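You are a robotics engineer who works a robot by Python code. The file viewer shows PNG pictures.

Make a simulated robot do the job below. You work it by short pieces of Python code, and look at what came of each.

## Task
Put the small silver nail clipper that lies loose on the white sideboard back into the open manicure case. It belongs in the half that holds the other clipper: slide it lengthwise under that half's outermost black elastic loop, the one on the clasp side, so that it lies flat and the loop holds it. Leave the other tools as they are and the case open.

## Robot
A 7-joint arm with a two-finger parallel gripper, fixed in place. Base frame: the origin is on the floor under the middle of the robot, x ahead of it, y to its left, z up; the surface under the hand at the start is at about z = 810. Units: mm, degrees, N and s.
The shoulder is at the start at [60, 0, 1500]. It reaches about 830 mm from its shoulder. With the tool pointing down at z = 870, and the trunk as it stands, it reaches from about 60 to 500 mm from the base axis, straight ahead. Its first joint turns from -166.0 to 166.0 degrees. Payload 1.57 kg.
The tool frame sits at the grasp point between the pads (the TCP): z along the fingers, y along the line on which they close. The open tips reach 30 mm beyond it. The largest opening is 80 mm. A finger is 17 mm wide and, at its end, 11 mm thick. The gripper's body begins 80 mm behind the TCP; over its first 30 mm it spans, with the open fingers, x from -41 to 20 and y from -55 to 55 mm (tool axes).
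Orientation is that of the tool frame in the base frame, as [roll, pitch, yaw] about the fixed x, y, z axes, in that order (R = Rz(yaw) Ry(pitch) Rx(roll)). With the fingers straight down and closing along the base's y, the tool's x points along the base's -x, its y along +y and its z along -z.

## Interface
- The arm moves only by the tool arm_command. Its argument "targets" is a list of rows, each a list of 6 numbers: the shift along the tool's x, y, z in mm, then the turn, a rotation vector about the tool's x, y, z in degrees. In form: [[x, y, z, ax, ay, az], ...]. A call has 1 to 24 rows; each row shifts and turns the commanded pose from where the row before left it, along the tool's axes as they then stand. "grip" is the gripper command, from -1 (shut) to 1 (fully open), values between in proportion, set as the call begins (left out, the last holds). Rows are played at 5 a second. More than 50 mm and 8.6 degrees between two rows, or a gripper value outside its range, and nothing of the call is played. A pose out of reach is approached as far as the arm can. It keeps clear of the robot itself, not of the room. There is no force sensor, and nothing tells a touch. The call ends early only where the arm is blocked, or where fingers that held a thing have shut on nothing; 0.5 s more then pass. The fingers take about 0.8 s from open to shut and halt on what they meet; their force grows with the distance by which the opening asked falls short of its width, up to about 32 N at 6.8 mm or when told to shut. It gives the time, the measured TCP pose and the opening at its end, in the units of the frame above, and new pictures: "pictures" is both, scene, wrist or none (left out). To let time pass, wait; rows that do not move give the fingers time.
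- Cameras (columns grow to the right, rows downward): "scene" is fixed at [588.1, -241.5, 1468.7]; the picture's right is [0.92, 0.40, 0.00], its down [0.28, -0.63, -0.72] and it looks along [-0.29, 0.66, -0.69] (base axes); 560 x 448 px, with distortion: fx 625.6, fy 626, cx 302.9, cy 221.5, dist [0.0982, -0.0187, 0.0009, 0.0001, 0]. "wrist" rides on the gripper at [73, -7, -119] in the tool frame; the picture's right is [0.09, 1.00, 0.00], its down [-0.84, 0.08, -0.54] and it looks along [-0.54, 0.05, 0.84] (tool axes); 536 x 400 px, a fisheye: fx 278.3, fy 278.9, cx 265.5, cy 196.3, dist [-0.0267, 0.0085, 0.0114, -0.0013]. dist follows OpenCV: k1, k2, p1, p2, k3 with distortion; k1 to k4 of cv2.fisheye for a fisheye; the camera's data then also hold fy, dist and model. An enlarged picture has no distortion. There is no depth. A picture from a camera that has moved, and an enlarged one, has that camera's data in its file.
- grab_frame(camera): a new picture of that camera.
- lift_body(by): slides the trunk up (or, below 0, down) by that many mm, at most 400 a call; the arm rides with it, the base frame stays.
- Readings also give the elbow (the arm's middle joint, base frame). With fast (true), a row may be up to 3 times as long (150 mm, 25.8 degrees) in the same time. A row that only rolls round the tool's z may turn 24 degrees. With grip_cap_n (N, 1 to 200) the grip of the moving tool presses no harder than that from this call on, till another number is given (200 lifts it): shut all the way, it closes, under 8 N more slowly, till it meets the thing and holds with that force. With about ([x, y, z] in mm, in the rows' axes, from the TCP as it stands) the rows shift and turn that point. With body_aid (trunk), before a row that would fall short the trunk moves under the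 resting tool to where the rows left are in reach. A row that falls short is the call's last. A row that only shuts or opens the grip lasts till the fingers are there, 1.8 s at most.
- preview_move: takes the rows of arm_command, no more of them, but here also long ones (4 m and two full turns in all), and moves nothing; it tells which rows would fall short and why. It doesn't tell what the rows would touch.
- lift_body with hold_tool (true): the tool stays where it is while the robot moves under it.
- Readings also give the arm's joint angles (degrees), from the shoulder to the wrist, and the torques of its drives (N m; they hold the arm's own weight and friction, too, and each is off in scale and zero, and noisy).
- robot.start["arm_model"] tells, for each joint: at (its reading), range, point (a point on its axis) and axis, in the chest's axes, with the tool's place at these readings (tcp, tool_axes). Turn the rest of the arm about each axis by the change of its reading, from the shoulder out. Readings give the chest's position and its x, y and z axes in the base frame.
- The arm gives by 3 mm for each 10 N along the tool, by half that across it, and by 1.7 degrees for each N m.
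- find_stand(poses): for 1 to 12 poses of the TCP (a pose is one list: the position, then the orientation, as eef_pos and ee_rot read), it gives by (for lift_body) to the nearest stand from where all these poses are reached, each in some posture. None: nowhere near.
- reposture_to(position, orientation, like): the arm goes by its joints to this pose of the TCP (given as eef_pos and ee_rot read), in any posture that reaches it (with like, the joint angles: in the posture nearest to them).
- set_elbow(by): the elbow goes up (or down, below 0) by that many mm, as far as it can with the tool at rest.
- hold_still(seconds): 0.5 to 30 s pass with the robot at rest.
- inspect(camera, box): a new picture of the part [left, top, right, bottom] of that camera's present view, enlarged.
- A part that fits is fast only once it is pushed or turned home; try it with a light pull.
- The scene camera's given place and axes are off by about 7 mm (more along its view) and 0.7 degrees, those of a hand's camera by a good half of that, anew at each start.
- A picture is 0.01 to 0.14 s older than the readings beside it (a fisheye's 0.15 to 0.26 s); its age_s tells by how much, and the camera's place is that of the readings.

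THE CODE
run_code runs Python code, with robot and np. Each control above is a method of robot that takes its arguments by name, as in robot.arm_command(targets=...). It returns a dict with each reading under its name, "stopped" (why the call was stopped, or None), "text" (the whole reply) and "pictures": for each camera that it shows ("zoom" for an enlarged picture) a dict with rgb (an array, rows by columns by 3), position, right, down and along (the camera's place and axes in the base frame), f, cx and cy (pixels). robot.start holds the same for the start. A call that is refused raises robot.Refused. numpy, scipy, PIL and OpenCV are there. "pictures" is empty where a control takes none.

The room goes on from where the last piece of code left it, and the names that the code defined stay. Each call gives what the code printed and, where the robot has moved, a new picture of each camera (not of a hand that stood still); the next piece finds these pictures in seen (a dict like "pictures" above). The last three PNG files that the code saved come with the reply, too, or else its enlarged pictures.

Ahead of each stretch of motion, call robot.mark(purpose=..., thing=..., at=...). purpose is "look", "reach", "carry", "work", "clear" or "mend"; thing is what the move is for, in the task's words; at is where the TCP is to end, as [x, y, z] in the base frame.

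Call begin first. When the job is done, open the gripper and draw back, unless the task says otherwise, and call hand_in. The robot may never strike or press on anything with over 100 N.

Request:
begin()

```text
The code runs in /workdir/runs/start0.
time: 0.0
eef_pos: [264.9, 362.7, 1096.1]
ee_rot: [-180.0, 0.1, 179.9]
finger_gap: 80.1
joint angles: [-77.6, 20.8, 21.4, 94.4, -8.1, -113.7, 54.1]
joint torques: [0.13, 8.78, -0.43, 4.38, 0.2, 0.11, 0.0]
elbow: [97.9, 126.2, 1228.4]
trunk travel left (down, up): [-875.0, 115.0]
chest position: [-1.4, 0.1, 1499.3]
chest axes: [[1.0, 0.0004, 0.0], [-0.0004, 1.0, 0.0], [0.0, 0.0, 1.0]]
at 0 s; pictures: scene, wrist
```

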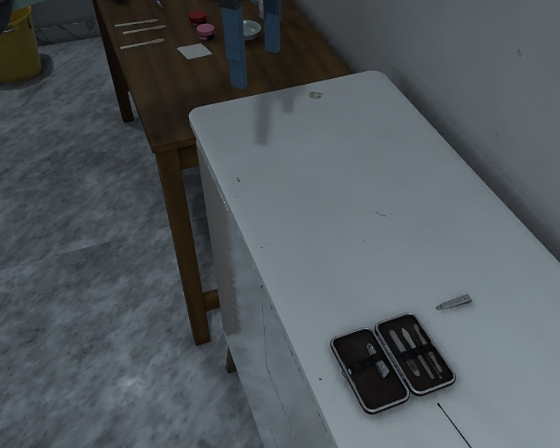

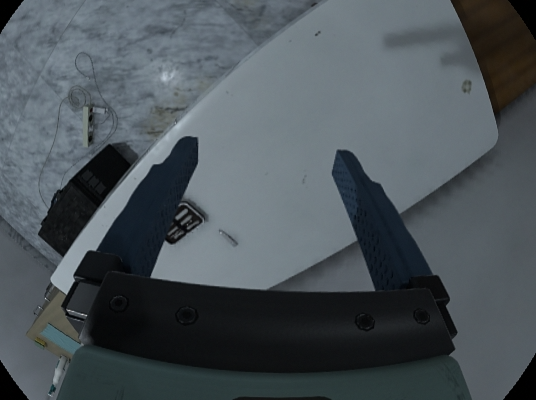

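```python
from PIL import Image
import cv2
print(robot.start.keys())
for k,v in robot.start['pictures'].items():
    print(k,{a:b for a,b in v.items() if a!='rgb'})
print(robot.start['arm_model'])
r=robot.inspect(camera='scene',box=[320,280,480,425])
z1=r['pictures']['zoom']; print(r['text']); print(z1['rgb'].shape,{a:b for a,b in z1.items() if a!='rgb'})
Image.fromarray(z1['rgb']).save('z1.png')
r=robot.inspect(camera='scene',box=[325,325,415,415])
z2=r['pictures']['zoom']; Image.fromarray(z2['rgb']).save('z2.png')
r=robot.inspect(camera='scene',box=[425,275,485,325])
z3=r['pictures']['zoom']; Image.fromarray(z3['rgb']).save('z3.png')
```

```text
dict_keys(['stopped', 'text', 'time', 'eef_pos', 'ee_rot', 'finger_gap', 'joint angles', 'joint torques', 'elbow', 'trunk travel left (down, up)', 'chest position', 'chest axes', 'pictures', 'arm_model'])
scene {'position': array([ 588.1, -241.5, 1468.7]), 'right': array([0.9156, 0.4021, 0.    ]), 'down': array([ 0.2784, -0.6341, -0.7214]), 'along': array([-0.2901,  0.6605, -0.6925]), 'f': 625.6, 'cx': 302.9, 'cy': 221.5, 'fy': 626.0, 'dist': array([ 0.0982, -0.0187,  0.0009,  0.0001,  0.    ]), 'model': 'radial', 'age_s': 0.078}
wrist {'position': array([ 188.7,  355.5, 1216.9]), 'right': array([-0.0922,  0.9958,  0.0013]), 'down': array([0.8372, 0.0768, 0.5415]), 'along': array([ 0.5392,  0.051 , -0.8407]), 'f': 278.3, 'cx': 265.5, 'cy': 196.3, 'fy': 278.9, 'dist': array([-0.0267,  0.0085,  0.0114, -0.0013]), 'model': 'fisheye', 'age_s': 0.247}
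{'at': [-77.58, 20.81, 21.41, 94.43, -8.13, -113.71, 54.15], 'range': [[-164.0, 164.0], [-66.0, 124.0], [-147.0, 147.0], [2.0, 147.0], [-164.0, 164.0], [-115.0, 115.0], [-172.0, 172.0]], 'point': [[60.0, 0.0, 90.0], [60.0, 0.0, 0.0], [66.9, 31.2, -84.1], [99.4, 127.4, -270.4], [154.4, 210.9, -259.2], [263.8, 362.4, -177.2], [263.8, 362.4, -247.2]], 'axis': [[0.0, 0.0, -1.0], [0.9766, -0.2151, 0.0], [0.0764, 0.347, -0.9348], [0.8358, -0.5335, -0.1297], [0.5362, 0.7423, 0.402], [0.8107, -0.5855, -0.0002], [-0.0002, 0.0, -1.0]], 'slides': [False, False, False, False, False, False, False], 'tcp': [263.7, 362.4, -402.2], 'tool_axes': [[-1.0, -0.0003, 0.0002], [-0.0003, 1.0, 0.0], [-0.0002, 0.0, -1.0]]}
3.11 times; it has an f, cx and cy of its own
(445, 560, 3) {'position': array([ 588.1, -241.5, 1468.7]), 'right': array([0.9156, 0.4021, 0.    ]), 'down': array([ 0.2784, -0.6341, -0.7214]), 'along': array([-0.2901,  0.6605, -0.6925]), 'f': 1945.1, 'cx': -19.4, 'cy': -180.2, 'age_s': 0.078}
at 0 s; pictures: z1.png, z2.png, z3.png
```

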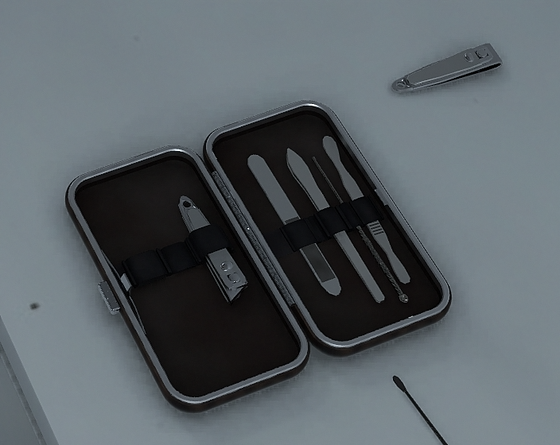

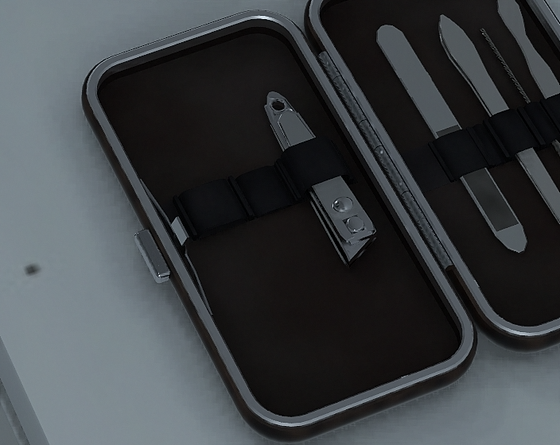

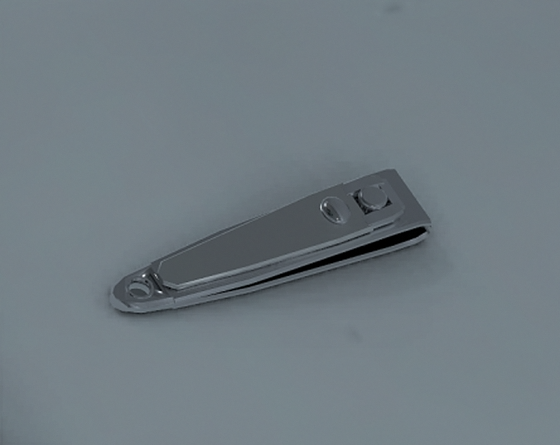

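```python
def enh(im,g=0.5,lo=0,hi=255,scale=1):
    a=np.clip((im.astype(float)-lo)/(hi-lo),0,1)**g*255
    I=Image.fromarray(a.astype(np.uint8))
    if scale!=1: I=I.resize((int(I.width*scale),int(I.height*scale)),Image.BICUBIC)
    return I
def zoom(cam,box):
    r=robot.inspect(camera=cam,box=box); return r['pictures']['zoom']
def ray(p,u,v):
    if p.get('model')=='fisheye':
        K=np.array([[p['f'],0,p['cx']],[0,p['fy'],p['cy']],[0,0,1.]])
        x,y=cv2.fisheye.undistortPoints(np.array([[[u,v]]],float),K,np.array(p['dist']))[0,0]
    elif p.get('model')=='radial':
        K=np.array([[p['f'],0,p['cx']],[0,p['fy'],p['cy']],[0,0,1.]])
        x,y=cv2.undistortPoints(np.array([[[u,v]]],float),K,np.array(p['dist']))[0,0]
    else:
        x=(u-p['cx'])/p['f'];y=(v-p['cy'])/p.get('fy',p['f'])
    d=x*np.array(p['right'])+y*np.array(p['down'])+np.array(p['along'])
    return np.array(p['position'],float),d/np.linalg.norm(d)
def onz(p,u,v,z):
    o,d=ray(p,u,v); return o+d*(z-o[2])/d[2]
def proj(p,P):
    q=np.array(P,float)-p['position']; c=np.array([q@p['right'],q@p['down'],q@p['along']])
    K=np.array([[p['f'],0,p['cx']],[0,p.get('fy',p['f']),p['cy']],[0,0,1.]])
    if p.get('model')=='fisheye':
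        return cv2.fisheye.distortPoints(np.array([[c[:2]/c[2]]]),K,np.array(p['dist']))[0,0]
    if p.get('model')=='radial':
        return cv2.projectPoints(c[None],np.zeros(3),np.zeros(3),K,np.array(p['dist']))[0][0,0]
    return (K@c)[:2]/c[2]
def tri(obs):
    A=np.zeros((3,3));b=np.zeros(3);rs=[]
    for p,u,v in obs:
        o,d=ray(p,u,v);M=np.eye(3)-np.outer(d,d);A+=M;b+=M@o;rs.append((o,M))
    X=np.linalg.solve(A,b)
    return X,[round(float(np.linalg.norm(M@(X-o))),2) for o,M in rs]
np.set_printoptions(precision=2,suppress=True)
z4=zoom('scene',[340,345,395,389]); print({a:b for a,b in z4.items() if a!='rgb'})
enh(z4['rgb'],0.5,0,160,2).save('a.png')
enh(z2['rgb'],0.5,0,160,2).save('b.png')
w0=zoom('wrist',[160,190,250,257]);enh(w0['rgb'],0.7,0,200,1.5).save('c.png')
for uv in [(111,297),(425,200)]: print(onz(z3,*uv,812))
for uv in [(85,85),(295,25),(475,345),(255,430),(150,255),(210,205)]: print(onz(z2,*uv,820))
```

```text
{'position': array([ 588.1, -241.5, 1468.7]), 'right': array([0.92, 0.4 , 0.  ]), 'down': array([ 0.28, -0.63, -0.72]), 'along': array([-0.29,  0.66, -0.69]), 'f': 6402.4, 'cx': -376.6, 'cy': -1254.9, 'age_s': 0.078}
[539.53 304.18 812.  ]
[577.99 341.22 812.  ]
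[434.94 193.62 820.  ]
[476.75 231.93 820.  ]
[544.84 162.56 820.  ]
[505.42 121.58 820.  ]
[467.19 154.69 820.  ]
[475.45 173.42 820.  ]
at 0 s; pictures: a.png, b.png, c.png
```

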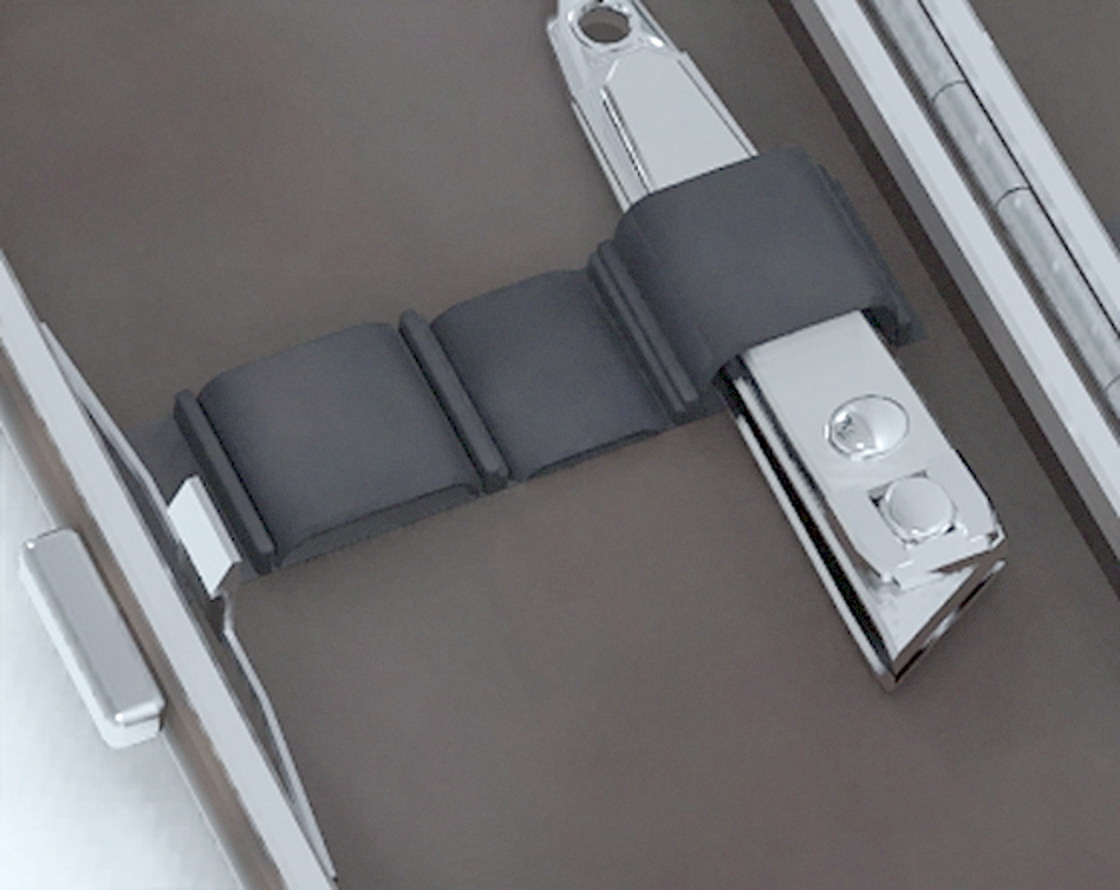

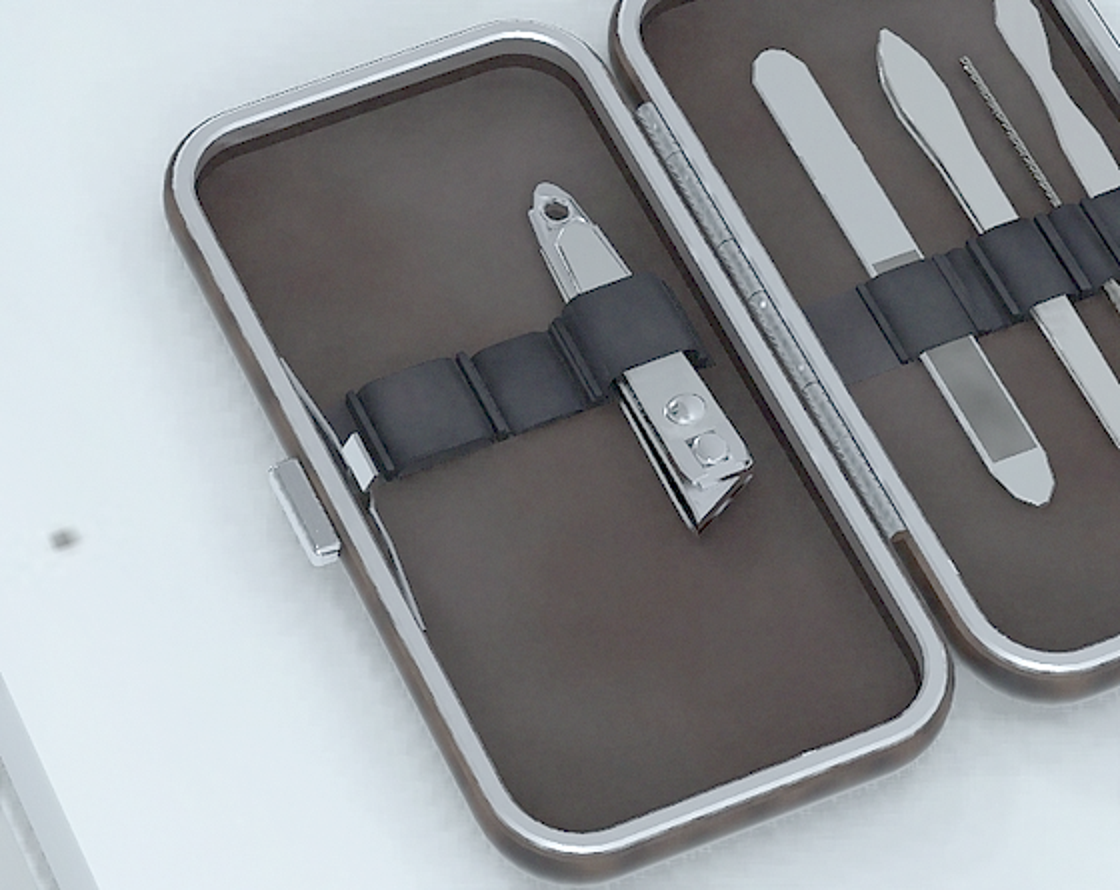

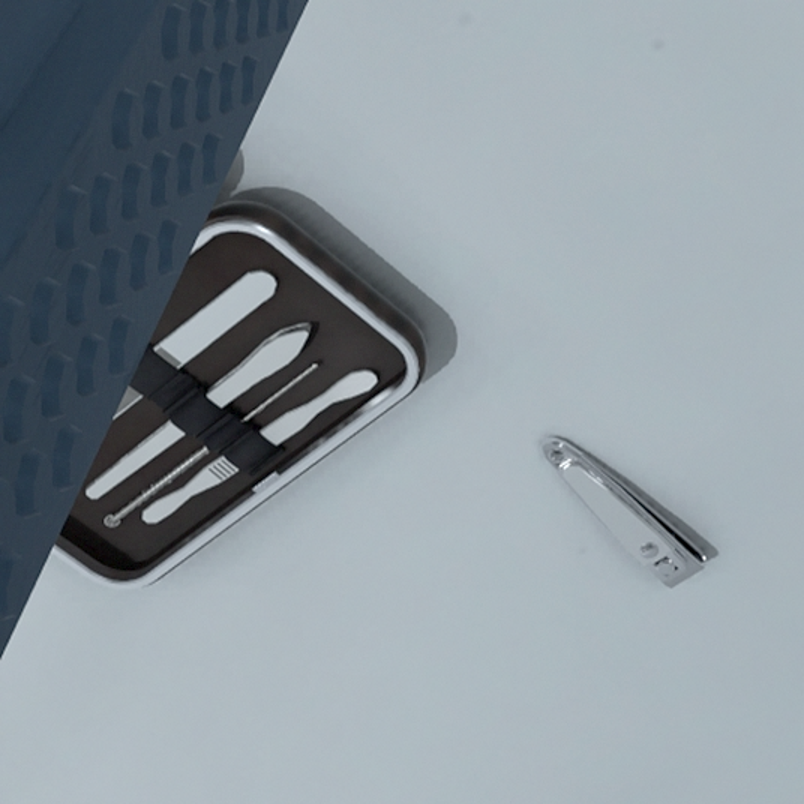

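```python
print({a:b for a,b in w0.items() if a!='rgb'})
print('hole',tri([(z3,140,289),(w0,556/1.5,454/1.5)]))
print('pin',tri([(z3,372,196),(w0,667/1.5,569/1.5)]))
print('bump',tri([(z3,334,210),(w0,649/1.5,549/1.5)]))
print('earpick',tri([(z1,404,298),(w0,112/1.5,520/1.5)]))
print('earpick tip',tri([(z1,313,156),(w0,317/1.5,365/1.5)]))
f1=zoom('scene',[200,0,315,92]);enh(f1['rgb'],0.7,0,200,2).save('a.png')
f2=zoom('wrist',[130,120,220,210]);enh(f2['rgb'],0.7,0,200,1.5).save('b.png')
f3=zoom('wrist',[315,135,405,225]);enh(f3['rgb'],0.7,0,200,1.5).save('c.png')
```

```text
{'position': array([ 188.7,  355.5, 1216.9]), 'right': array([-0.09,  1.  ,  0.  ]), 'down': array([0.84, 0.08, 0.54]), 'along': array([ 0.54,  0.05, -0.84]), 'f': 1525.7, 'cx': 621.2, 'cy': 107.8, 'age_s': 0.247}
hole (array([540.52, 303.8 , 811.32]), [4.14, 4.14])
pin (array([568.41, 330.5 , 816.79]), [3.78, 3.78])
bump (array([563.65, 326.18, 815.83]), [4.04, 4.04])
earpick (array([568.38, 200.79, 813.42]), [4.28, 4.28])
earpick tip (array([516.98, 251.07, 814.18]), [4.07, 4.07])
at 0 s; pictures: a.png, b.png, c.png
```

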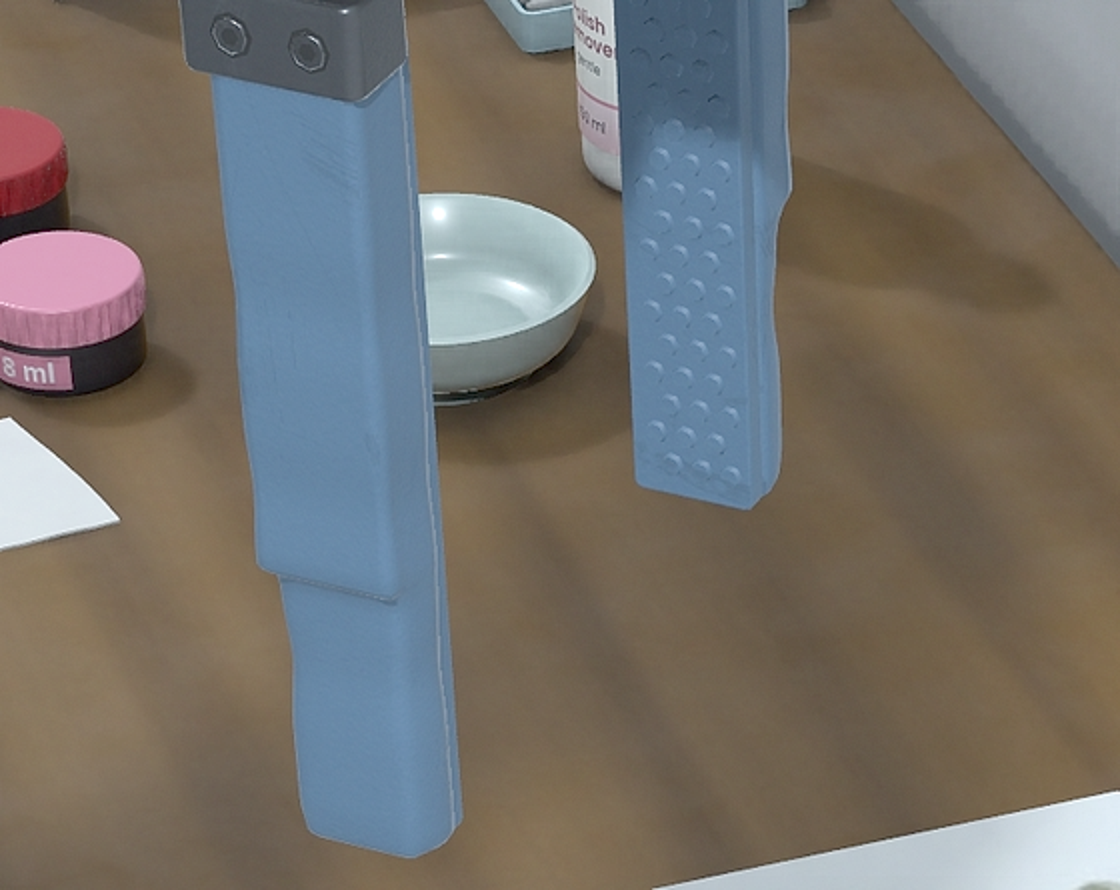

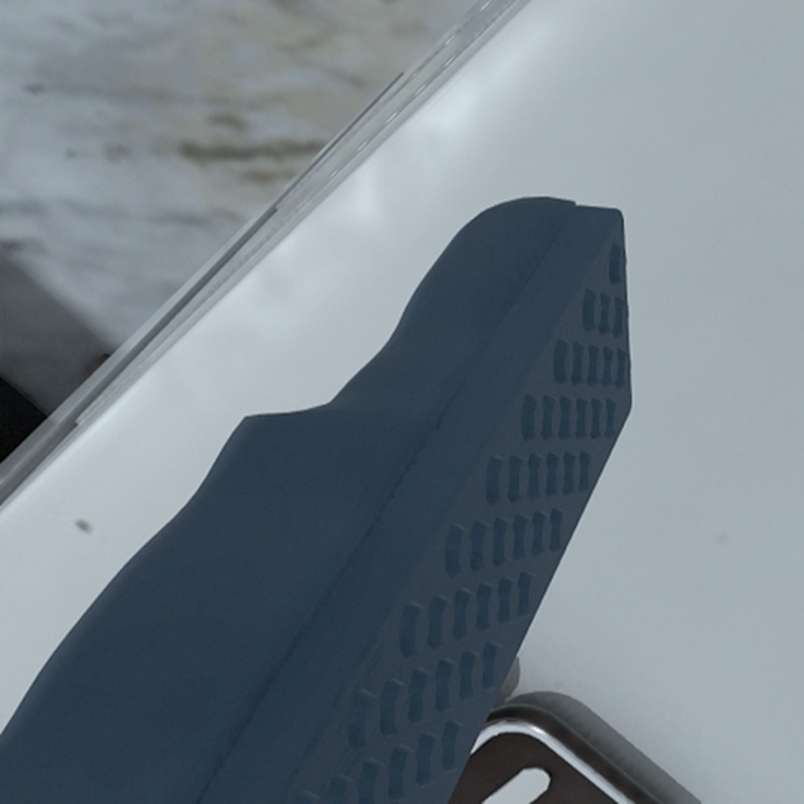

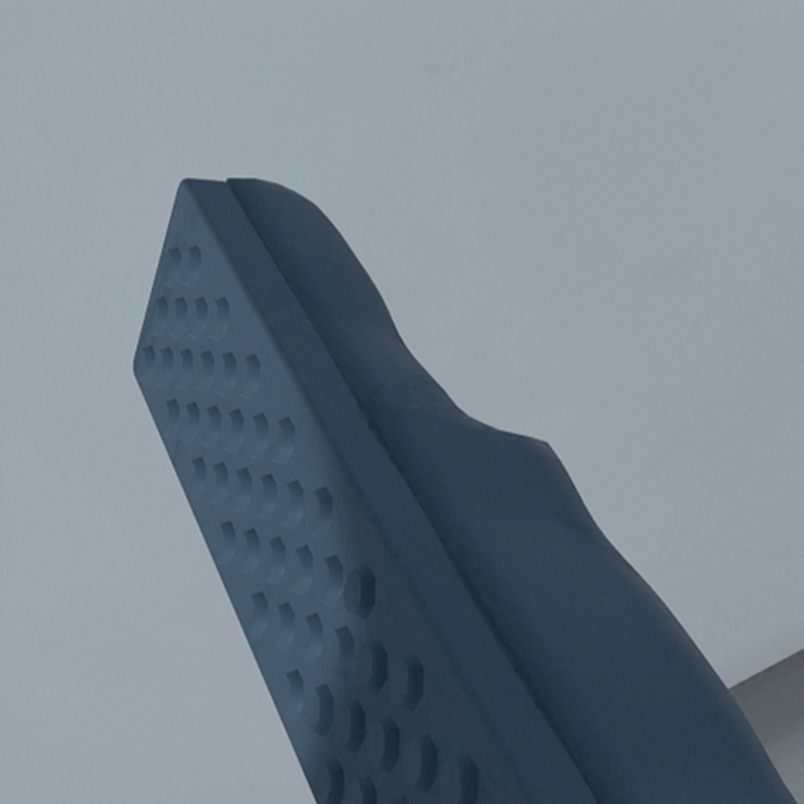

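```python
from scipy.spatial.transform import Rotation as Rot
def Rm(rpy): return Rot.from_euler('xyz',rpy,degrees=True).as_matrix()
def rpy(R): return Rot.from_matrix(R).as_euler('xyz',degrees=True)
st=robot.start
P0=np.array(st['eef_pos']);R0=Rm(st['ee_rot'])
np.set_printoptions(precision=3,suppress=True)
print(R0.T@(f2['position']-P0), [R0.T@f2[k] for k in ('right','down','along')])
for p,u,v in [(f2,621,209),(f2,632,405),(f3,183,179),(f3,133,368)]:
    o,d=ray(p,u/1.5,v/1.5);o=R0.T@(o-P0);d=R0.T@d
    print(o+d*(30-o[2])/d[2], np.array([73,-7,-119])+d*(149)/d[2])
def Rtool(head,pitch=0,roll=0):
    # head: heading of tool +x (deg); pitch>0: tool +x dips (hand leans forward over +x)
    h=np.radians(head);x=np.array([np.cos(h),np.sin(h),0]);z=np.array([0,0,-1.]);y=np.cross(z,x)
    return np.c_[x,y,z]@Rot.from_euler('YX',[-pitch,roll],degrees=True).as_matrix()
print(Rtool(180),Rtool(180,10))
for pt in (-30,-20,-10,0,10,20):
    poses=[[570,332,841]+list(rpy(Rtool(224,pt))),[570,332,900]+list(rpy(Rtool(224,pt))),[515,135,845]+list(rpy(Rtool(135,pt))),[480,170,845]+list(rpy(Rtool(135,pt)))]
    print(pt,robot.find_stand(poses=[[float(a) for a in p] for p in poses])['text'])
```

```text
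[  75.976   -7.333 -120.933] [array([ 0.094,  0.996, -0.001]), array([-0.838,  0.078, -0.54 ]), array([-0.538,  0.052,  0.842])]
[ 16.736 -41.37   30.   ] [ 14.518 -40.601  30.   ]
[  0.487 -41.178  30.   ] [ -1.523 -40.412  30.   ]
[16.543 41.878 30.   ] [14.328 41.581 30.   ]
[ 0.056 41.737 30.   ] [-1.949 41.442 30.   ]
[[-1.  0.  0.]
 [ 0.  1.  0.]
 [ 0.  0. -1.]] [[-0.985  0.     0.174]
 [ 0.     1.    -0.   ]
 [-0.174  0.    -0.985]]
-30 by: None
-20 by: None
-10 by: None
0 by: None
10 by: -400.0
20 by: -400.0
at 0 s; pictures: scene, wrist
```

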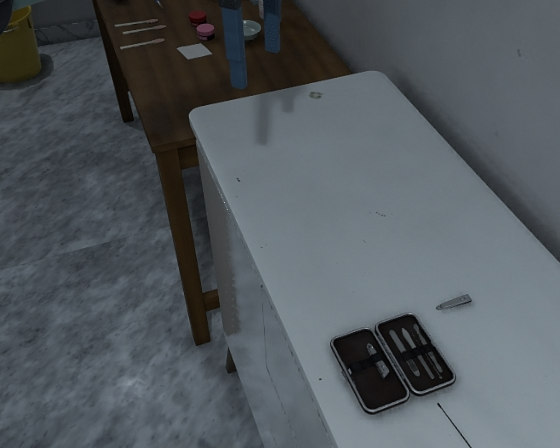

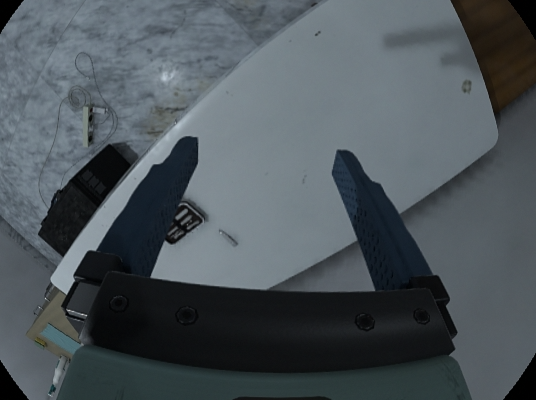

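```python
for uv in [(636,484),(750,510)]:
    o,d=ray(f1,uv[0]/2,uv[1]/2);o=R0.T@(o-P0);d=R0.T@d
    print(o+d*(40-o[1])/d[1])
for pt in (4,7,10,15,20,25,30):
    poses=[[565,327,841]+list(rpy(Rtool(224,pt)))]
    print(pt,robot.find_stand(poses=[[float(a) for a in p] for p in poses])['text'])
def ortho(p,c,head,z,ext=(70,45),res=8):
    h=np.radians(head);a=np.array([np.cos(h),np.sin(h),0]);b=np.array([-np.sin(h),np.cos(h),0])
    U,V=np.meshgrid(np.arange(-ext[0]*res,ext[0]*res)/res,-np.arange(-ext[1]*res,ext[1]*res)/res)
    X=np.array([c[0],c[1],z])+U[...,None]*a+V[...,None]*b-p['position']
    zc=X@p['along'];mu=(X@p['right'])/zc*p['f']+p['cx'];mv=(X@p['down'])/zc*p['f']+p['cy']
    return cv2.remap(p['rgb'],mu.astype(np.float32),mv.astype(np.float32),cv2.INTER_CUBIC)
def grid(I,ext,res,step=10):
    a=np.array(I).copy();o=a.copy()
    for x in range(-(ext[0]//step)*step,ext[0]+1,step):
        u=int((x+ext[0])*res);cv2.line(o,(u,0),(u,a.shape[0]),(255,255,0),1);cv2.putText(a,str(x),(u+2,12),0,0.45,(255,0,0));cv2.putText(o,str(x),(u+2,12),0,0.45,(255,0,0))
    for y in range(-(ext[1]//step)*step,ext[1]+1,step):
        v=int((-y+ext[1])*res);cv2.line(o,(0,v),(a.shape[1],v),(255,255,0),1);cv2.putText(a,str(y),(2,v-2),0,0.45,(255,0,0));cv2.putText(o,str(y),(2,v-2),0,0.45,(255,0,0))
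    return Image.fromarray(cv2.addWeighted(a,0.65,o,0.35,0))
grid(enh(ortho(z2,(476,175),135,818),0.5,0,160),(70,45),8).save('a.png')
grid(enh(ortho(z3,(558,322),224,815,(35,20),16),0.6,0,160),(35,20),16,5).save('b.png')
```

```text
[11.768 40.    23.021]
[-4.631 40.    23.126]
4 by: None
7 by: None
10 by: -400.0
15 by: -400.0
20 by: -400.0
25 by: -400.0
30 by: -400.0
at 0 s; pictures: scene, wrist, a.png, b.png
```

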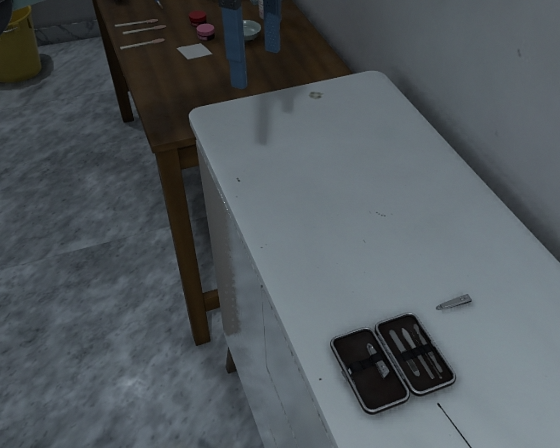

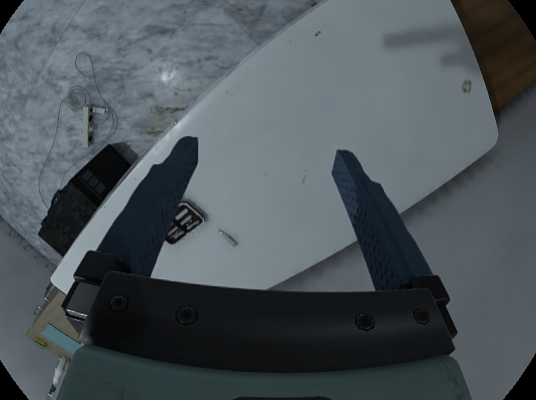

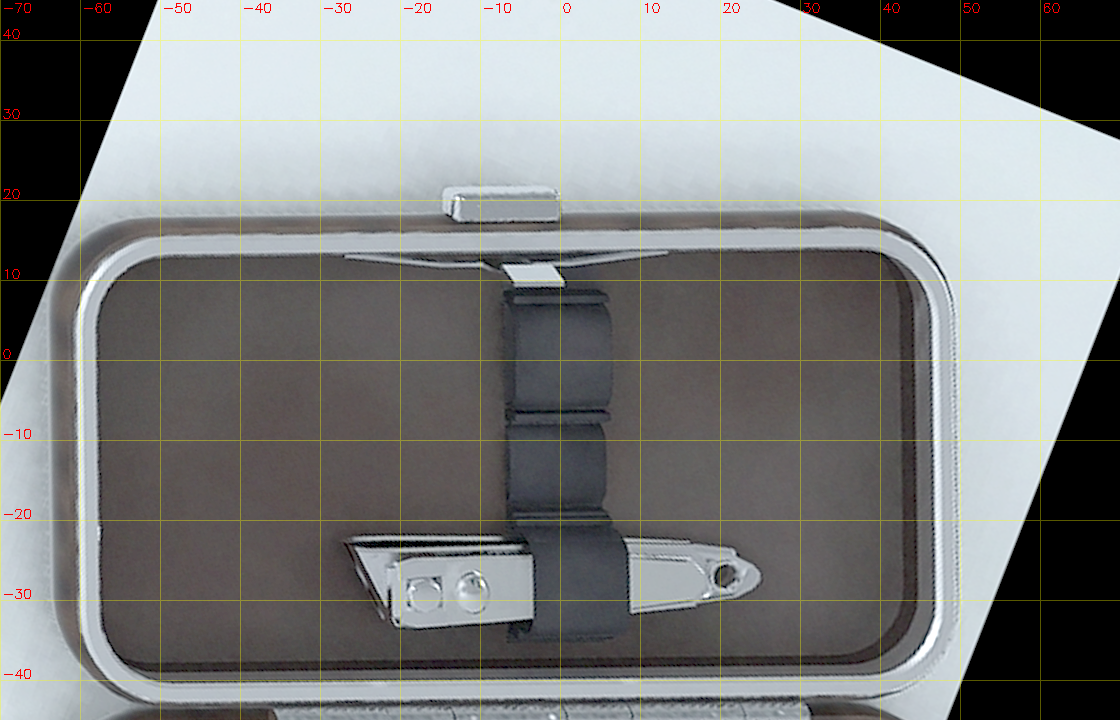

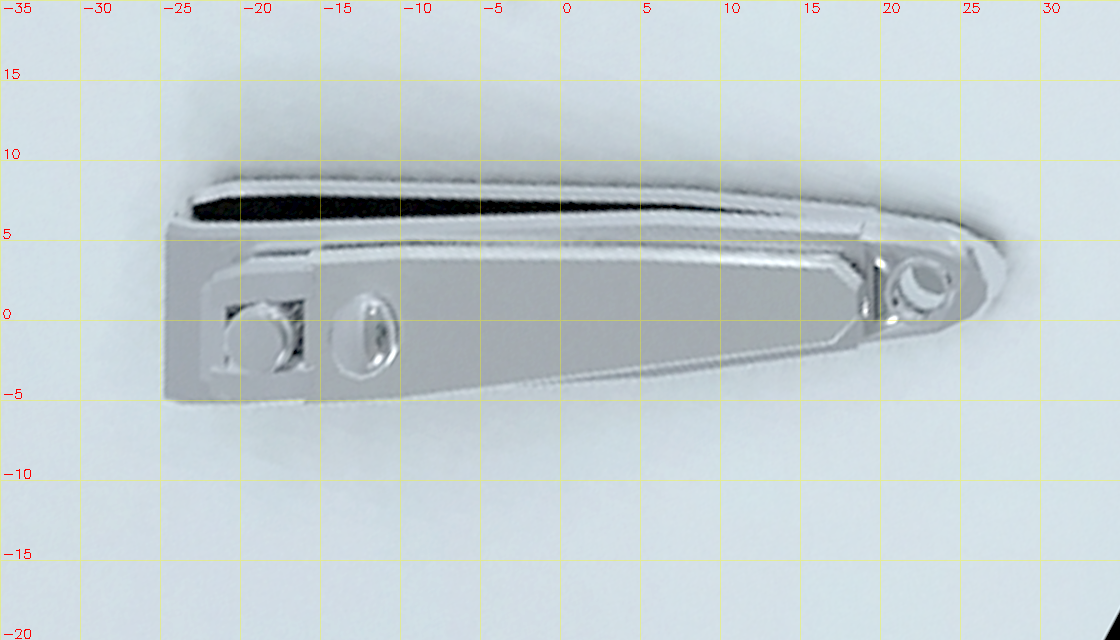

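```python
views=[dict(name='w0',p=w0,P=P0,R=R0)]
robot.mark(purpose='reach',thing='small silver nail clipper',at=[565,327,842])
r=robot.lift_body(by=-140);print(r['text'])
r=robot.lift_body(by=-260,hold_tool=True);print(r['text'])
last=r
```

```text
time: 2.3
eef_pos: [263.9, 362.0, 958.1]
ee_rot: [-180.0, 0.1, 180.0]
finger_gap: 80.1
joint angles: [-77.8, 20.9, 21.7, 94.6, -8.3, -113.9, 54.0]
joint torques: [0.55, 8.74, -0.38, 4.2, 0.23, 0.21, 0.01]
elbow: [100.4, 126.8, 1088.2]
trunk travel left (down, up): [-735.0, 255.0]
chest position: [0.3, 0.8, 1361.0]
chest axes: [[1.0, 0.0, 0.0001], [0.0, 1.0, 0.0001], [-0.0001, -0.0001, 1.0]]
time: 3.4
eef_pos: [263.1, 362.3, 959.2]
ee_rot: [-180.0, 0.1, 179.9]
finger_gap: 80.1
joint angles: [-80.3, 21.9, 24.9, 95.7, -10.0, -115.4, 52.7]
joint torques: [0.96, 9.3, -0.85, 4.27, 0.21, 0.2, 0.01]
elbow: [96.9, 130.9, 1081.2]
out of reach, approached as far as the arm can: row 1
trunk travel left (down, up): [-725.0, 265.0]
chest position: [-0.2, 0.3, 1349.2]
chest axes: [[1.0, 0.0, 0.0001], [0.0, 1.0, -0.0001], [-0.0001, 0.0001, 1.0]]
at 3 s; pictures: scene, wrist
```

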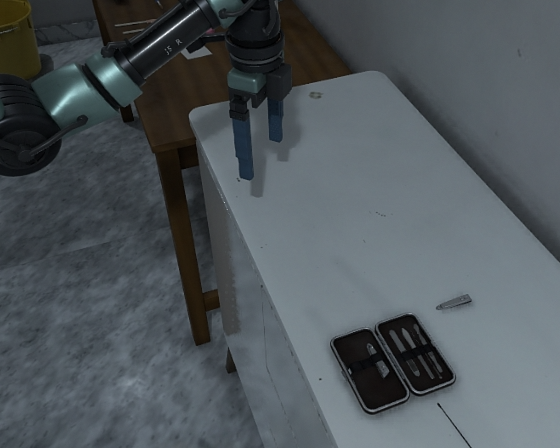

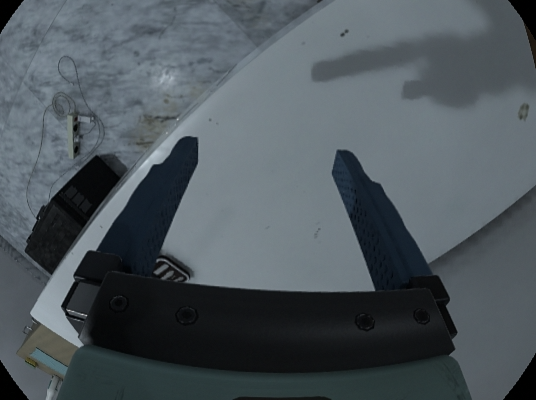

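```python
from scipy.optimize import least_squares
AM=robot.start['arm_model']
def fk(q,chest):
    T=np.eye(4);pts=[]
    for i in range(7):
        a=np.array(AM['axis'][i]);a=a/np.linalg.norm(a);p=np.array(AM['point'][i])
        pts.append(T[:3,:3]@p+T[:3,3]+chest)
        R=Rot.from_rotvec(a*np.radians(q[i]-AM['at'][i])).as_matrix()
        M=np.eye(4);M[:3,:3]=R;M[:3,3]=p-R@p;T=T@M
    return T[:3,:3]@np.array(AM['tcp'])+T[:3,3]+chest,T[:3,:3]@np.array(AM['tool_axes']).T,np.array(pts)
lo,hi=np.array(AM['range']).T
def ik(P,R,chest,q0,w=0.01):
    q0=np.clip(q0,lo+.1,hi-.1)
    def f(q):
        p,r,_=fk(q,chest);return np.r_[p-P,300*Rot.from_matrix(r.T@R).as_rotvec(),w*(q-q0)]
    s=least_squares(f,q0,bounds=(lo,hi));return s.x,np.linalg.norm(s.fun[:6])
np.set_printoptions(precision=2,suppress=True,linewidth=150)
q=np.array(last['joint angles']);print(fk(q,np.array(last['chest position']))[0])
for cz in (1349,1300,1250,1200,1150,1100):
    for pt in (10,15,20,30):
        qq,e=ik(np.array([565,327,841]),Rtool(224,pt),np.array([0,0,cz]),q);print(cz,pt,qq,round(e,1))
for cz in (1200,1100):
    for pt in (10,20,30):
        qq,e=ik(np.array([505,145,845]),Rtool(135,pt),np.array([0,0,cz]),q);print('case',cz,pt,qq,round(e,1),fk(qq,np.array([0,0,cz]))[2][3])
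g1=zoom('scene',[205,60,335,190]);enh(g1['rgb'],0.7,0,200,2).save('a.png')
views.append(dict(name='g1',p=g1,P=np.array(last['eef_pos']),R=Rm(last['ee_rot'])))
```

```text
[263.33 362.42 957.86]
1349 10 [-34.18  57.02  17.84  11.53 -13.24 -55.98 -14.9 ] 24.9
1349 15 [-33.99  56.17  19.75  11.54 -13.11 -51.51 -16.57] 12.6
1349 20 [-33.54  54.96  19.04  11.85 -10.17 -46.95 -18.45] 1.0
1349 30 [-38.26  37.72  19.13  41.18   0.19 -49.53 -24.04] 0.0
1300 10 [-34.15  61.51  18.41  11.56 -14.25 -62.12 -14.67] 7.0
1300 15 [-36.4   51.99  17.07  29.27  -9.1  -65.89 -17.28] 0.0
1300 20 [-38.36  44.52  17.98  42.13  -6.04 -66.34 -19.24] 0.0
1300 30 [-41.17  34.86  20.51  56.    -0.44 -61.07 -22.67] 0.0
1250 10 [-36.72  56.28  16.03  31.69 -10.55 -77.38 -16.  ] 0.0
1250 15 [-38.48  48.82  16.76  45.08  -8.03 -78.28 -17.67] 0.0
1250 20 [-39.91  43.39  17.96  53.93  -5.86 -76.81 -19.02] 0.0
1250 30 [-42.6   34.76  20.84  65.93  -1.1  -70.64 -21.62] 0.0
1200 10 [-37.89  55.23  15.21  43.37  -9.71 -87.87 -16.44] 0.0
1200 15 [-39.17  49.39  16.07  53.64  -7.8  -87.34 -17.63] 0.0
1200 20 [-40.4   44.56  17.3   61.47  -5.94 -85.45 -18.68] 0.0
1200 30 [-42.95  36.37  20.28  72.96  -1.74 -79.13 -20.73] 0.0
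1150 10 [-38.12  57.02  14.16  49.56  -9.36 -95.84 -16.47] 0.0
1150 15 [-39.14  51.77  14.96  58.86  -7.7  -94.96 -17.4 ] 0.0
1150 20 [-40.2   47.24  16.11  66.35  -6.06 -93.01 -18.25] 0.0
1150 30 [-42.56  39.28  19.04  77.85  -2.34 -86.87 -19.92] 0.0
1100 10 [ -37.88   60.44   12.94   52.64   -9.11 -102.42  -16.3 ] 0.0
1100 15 [ -38.69   55.47   13.59   61.66   -7.58 -101.54  -17.03] 0.0
1100 20 [-39.57  51.1   14.6   69.1   -6.1  -99.71 -17.72] 0.0
1100 30 [-41.65  43.29  17.34  80.88  -2.82 -93.95 -19.11] 0.0
case 1200 10 [ -45.93   32.76   33.07   88.82  -27.69 -109.68   50.3 ] 0.0 [199.62 120.44 961.46]
case 1200 20 [ -50.08   29.05   31.23   91.67  -34.11 -105.05   53.48] 0.0 [180.04 118.97 950.33]
case 1200 30 [ -53.75   25.58   29.25   92.73  -41.16 -100.37   57.64] 0.0 [162.61 114.87 940.82]
case 1100 10 [ -56.07   49.66   48.9    94.16  -49.97 -115.     33.98] 0.0 [213.77 187.64 920.98]
case 1100 20 [ -52.77   40.61   35.03   97.61  -45.71 -115.     41.63] 0.0 [203.36 159.91 888.39]
case 1100 30 [ -49.81   34.3    23.92   99.7   -46.4  -112.85   47.61] 0.0 [193.23 138.63 867.77]
at 3 s; pictures: a.png
```

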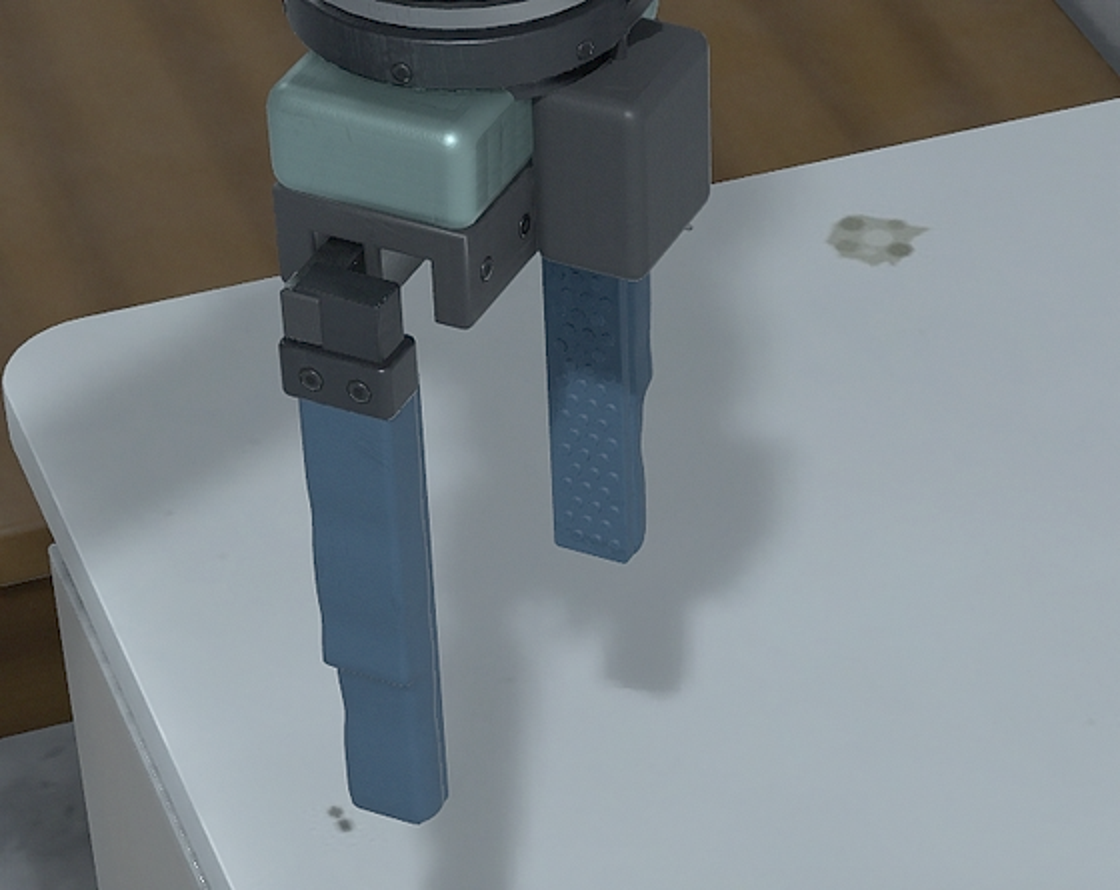

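```python
wp=robot.start['pictures']['wrist']
CT=R0.T@(wp['position']-P0);CR=np.array([R0.T@wp[k] for k in ('right','down','along')]).T
def camat(P,R):
    p={k:wp[k] for k in ('f','fy','cx','cy','dist','model')}
    p['position']=P+R@CT;M=R@CR;p['right'],p['down'],p['along']=M.T;return p
L=np.array([476,175,814.]);C=np.array([558,322,814.])
for P,h,pt in [((320,350,960),180,3),((350,340,960),180,5),((380,330,960),180,5),((380,330,960),190,5),((420,330,960),190,7),((450,330,960),200,10),((500,330,970),210,10),((350,340,880),180,5),((400,335,880),190,8),((450,330,880),200,10),((500,330,880),210,10)]:
    c=camat(np.array(P,float),Rtool(h,pt));print(P,h,pt,proj(c,L),proj(c,C),c['position']-L)
```

```text
(320, 350, 960) 180 3 [126.84 215.65] [231.76 267.05] [-238.2   167.67  262.79]
(350, 340, 960) 180 5 [129.38 193.24] [239.52 247.86] [-212.23  157.67  259.85]
(380, 330, 960) 180 5 [131.91 174.22] [247.67 233.53] [-182.23  147.67  259.85]
(380, 330, 960) 190 5 [117.74 153.52] [224.62 229.48] [-179.64  132.81  259.85]
(420, 330, 960) 190 7 [117.17 118.42] [230.58 201.45] [-143.51  132.12  256.77]
(450, 330, 960) 200 10 [115.37  62.1 ] [220.76 169.01] [-113.54  115.34  251.9 ]
(500, 330, 970) 210 10 [144.78 -10.16] [229.99 124.92] [-55.32 100.74 261.9 ]
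(350, 340, 880) 180 5 [104.27 237.65] [235.07 296.13] [-212.23  157.67  179.85]
(400, 335, 880) 190 8 [ 78.5  172.66] [215.73 260.06] [-165.4   136.79  175.18]
(450, 330, 880) 200 10 [70.05 93.61] [209.46 220.91] [-113.54  115.34  171.9 ]
(500, 330, 880) 210 10 [91.2  -2.82] [216.88 177.89] [-55.32 100.74 171.9 ]
at 3 s; pictures: none, as the robot has not moved
```

```python
def rows_to(Pa,Ra,Pb,Rb,step=30,astep=6,n=None,ease=True):
    rv=Rot.from_matrix(Ra.T@Rb).as_rotvec()
    if n is None: n=int(max(1,np.ceil(np.linalg.norm(Pb-Pa)/step),np.ceil(np.degrees(np.linalg.norm(rv))/astep)))
    rows=[];P,R=Pa,Ra
    for i in range(1,n+1):
        s=i/n
        if ease and n>2: s=0.5*s+0.5*(0.5-0.5*np.cos(np.pi*s))
        Pn=Pa+(Pb-Pa)*s;Rn=Ra@Rot.from_rotvec(rv*s).as_matrix()
        rows.append([float(a) for a in np.r_[R.T@(Pn-P),np.degrees(Rot.from_matrix(R.T@Rn).as_rotvec())]]);P,R=Pn,Rn
    return rows
cmdP=np.array(last['eef_pos']);cmdR=Rm(last['ee_rot'])
def go(way,grip=None,**kw):
    global cmdP,cmdR,last
    rows=[];P,R=cmdP,cmdR
    for w in way:
        Pb=np.array(w[0],float);rows+=rows_to(P,R,Pb,w[1],**(w[2] if len(w)>2 else {}));P,R=Pb,w[1]
    a=dict(targets=rows,**kw)
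    if grip is not None:a['grip']=grip
    last=robot.arm_command(**a);cmdP,cmdR=P,R
    print(last['text']);print('stopped',last['stopped'],'err',np.array(last['eef_pos'])-P,np.degrees(Rot.from_matrix(R.T@Rm(last['ee_rot'])).as_rotvec()))
    return last
def wzoom(X,half=45,name=None):
    w=robot.grab_frame(camera='wrist')['pictures']['wrist'];u,v=proj(w,X)
    hv=half*0.75
    u=np.clip(u,half,536-half);v=np.clip(v,hv,400-hv)
    p=zoom('wrist',[int(u-half),int(v-hv),int(u+half),int(v+hv)])
    if name: V[name]=dict(p=p,P=np.array(last['eef_pos']),R=Rm(last['ee_rot']),q=np.array(last['joint angles']),cmdP=cmdP.copy(),cmdR=cmdR.copy())
    return p
V={v['name']:v for v in views}
robot.mark(purpose='reach',thing='small silver nail clipper',at=[565,327,842])
go([((350,348,964),Rtool(184,4))],grip=-0.25)
a1=wzoom(L,45,'a1');a2=wzoom(C,45,'a2');a3=wzoom(L,20,'a3')
print({a:b for a,b in a1.items() if a!='rgb'},a1['rgb'].shape)
enh(a1['rgb'],0.5,0,200,2).save('a.png');enh(a2['rgb'],0.7,0,200,2).save('b.png');enh(a3['rgb'],0.5,0,160,2).save('c.png')
```

```text
time: 4.5
eef_pos: [350.5, 349.2, 963.1]
ee_rot: [179.9, 3.6, -175.9]
finger_gap: 29.7
joint angles: [-68.9, 27.2, 23.6, 88.5, -13.8, -110.3, 38.0]
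joint torques: [0.3, 9.55, -1.04, 4.75, 0.17, 0.21, 0.02]
elbow: [131.3, 149.0, 1095.4]
joints allow a turn about the tool's z of: [170.0, -230.0]
trunk travel left (down, up): [-725.0, 265.0]
chest position: [-0.1, 0.2, 1349.3]
chest axes: [[1.0, 0.0, 0.0], [0.0, 1.0, 0.0], [0.0, 0.0, 1.0]]
stopped None err [ 0.5  1.2 -0.9] [-0.11  0.4  -0.1 ]
{'position': array([ 269.7,  335.6, 1077.4]), 'right': array([-0.16,  0.99, -0.  ]), 'down': array([0.79, 0.13, 0.6 ]), 'along': array([ 0.59,  0.1 , -0.8 ]), 'f': 1143.2, 'cx': 993.3, 'cy': 328.0, 'age_s': 0.224} (536, 536, 3)
at 4 s; pictures: scene, wrist, a.png, b.png, c.png
```

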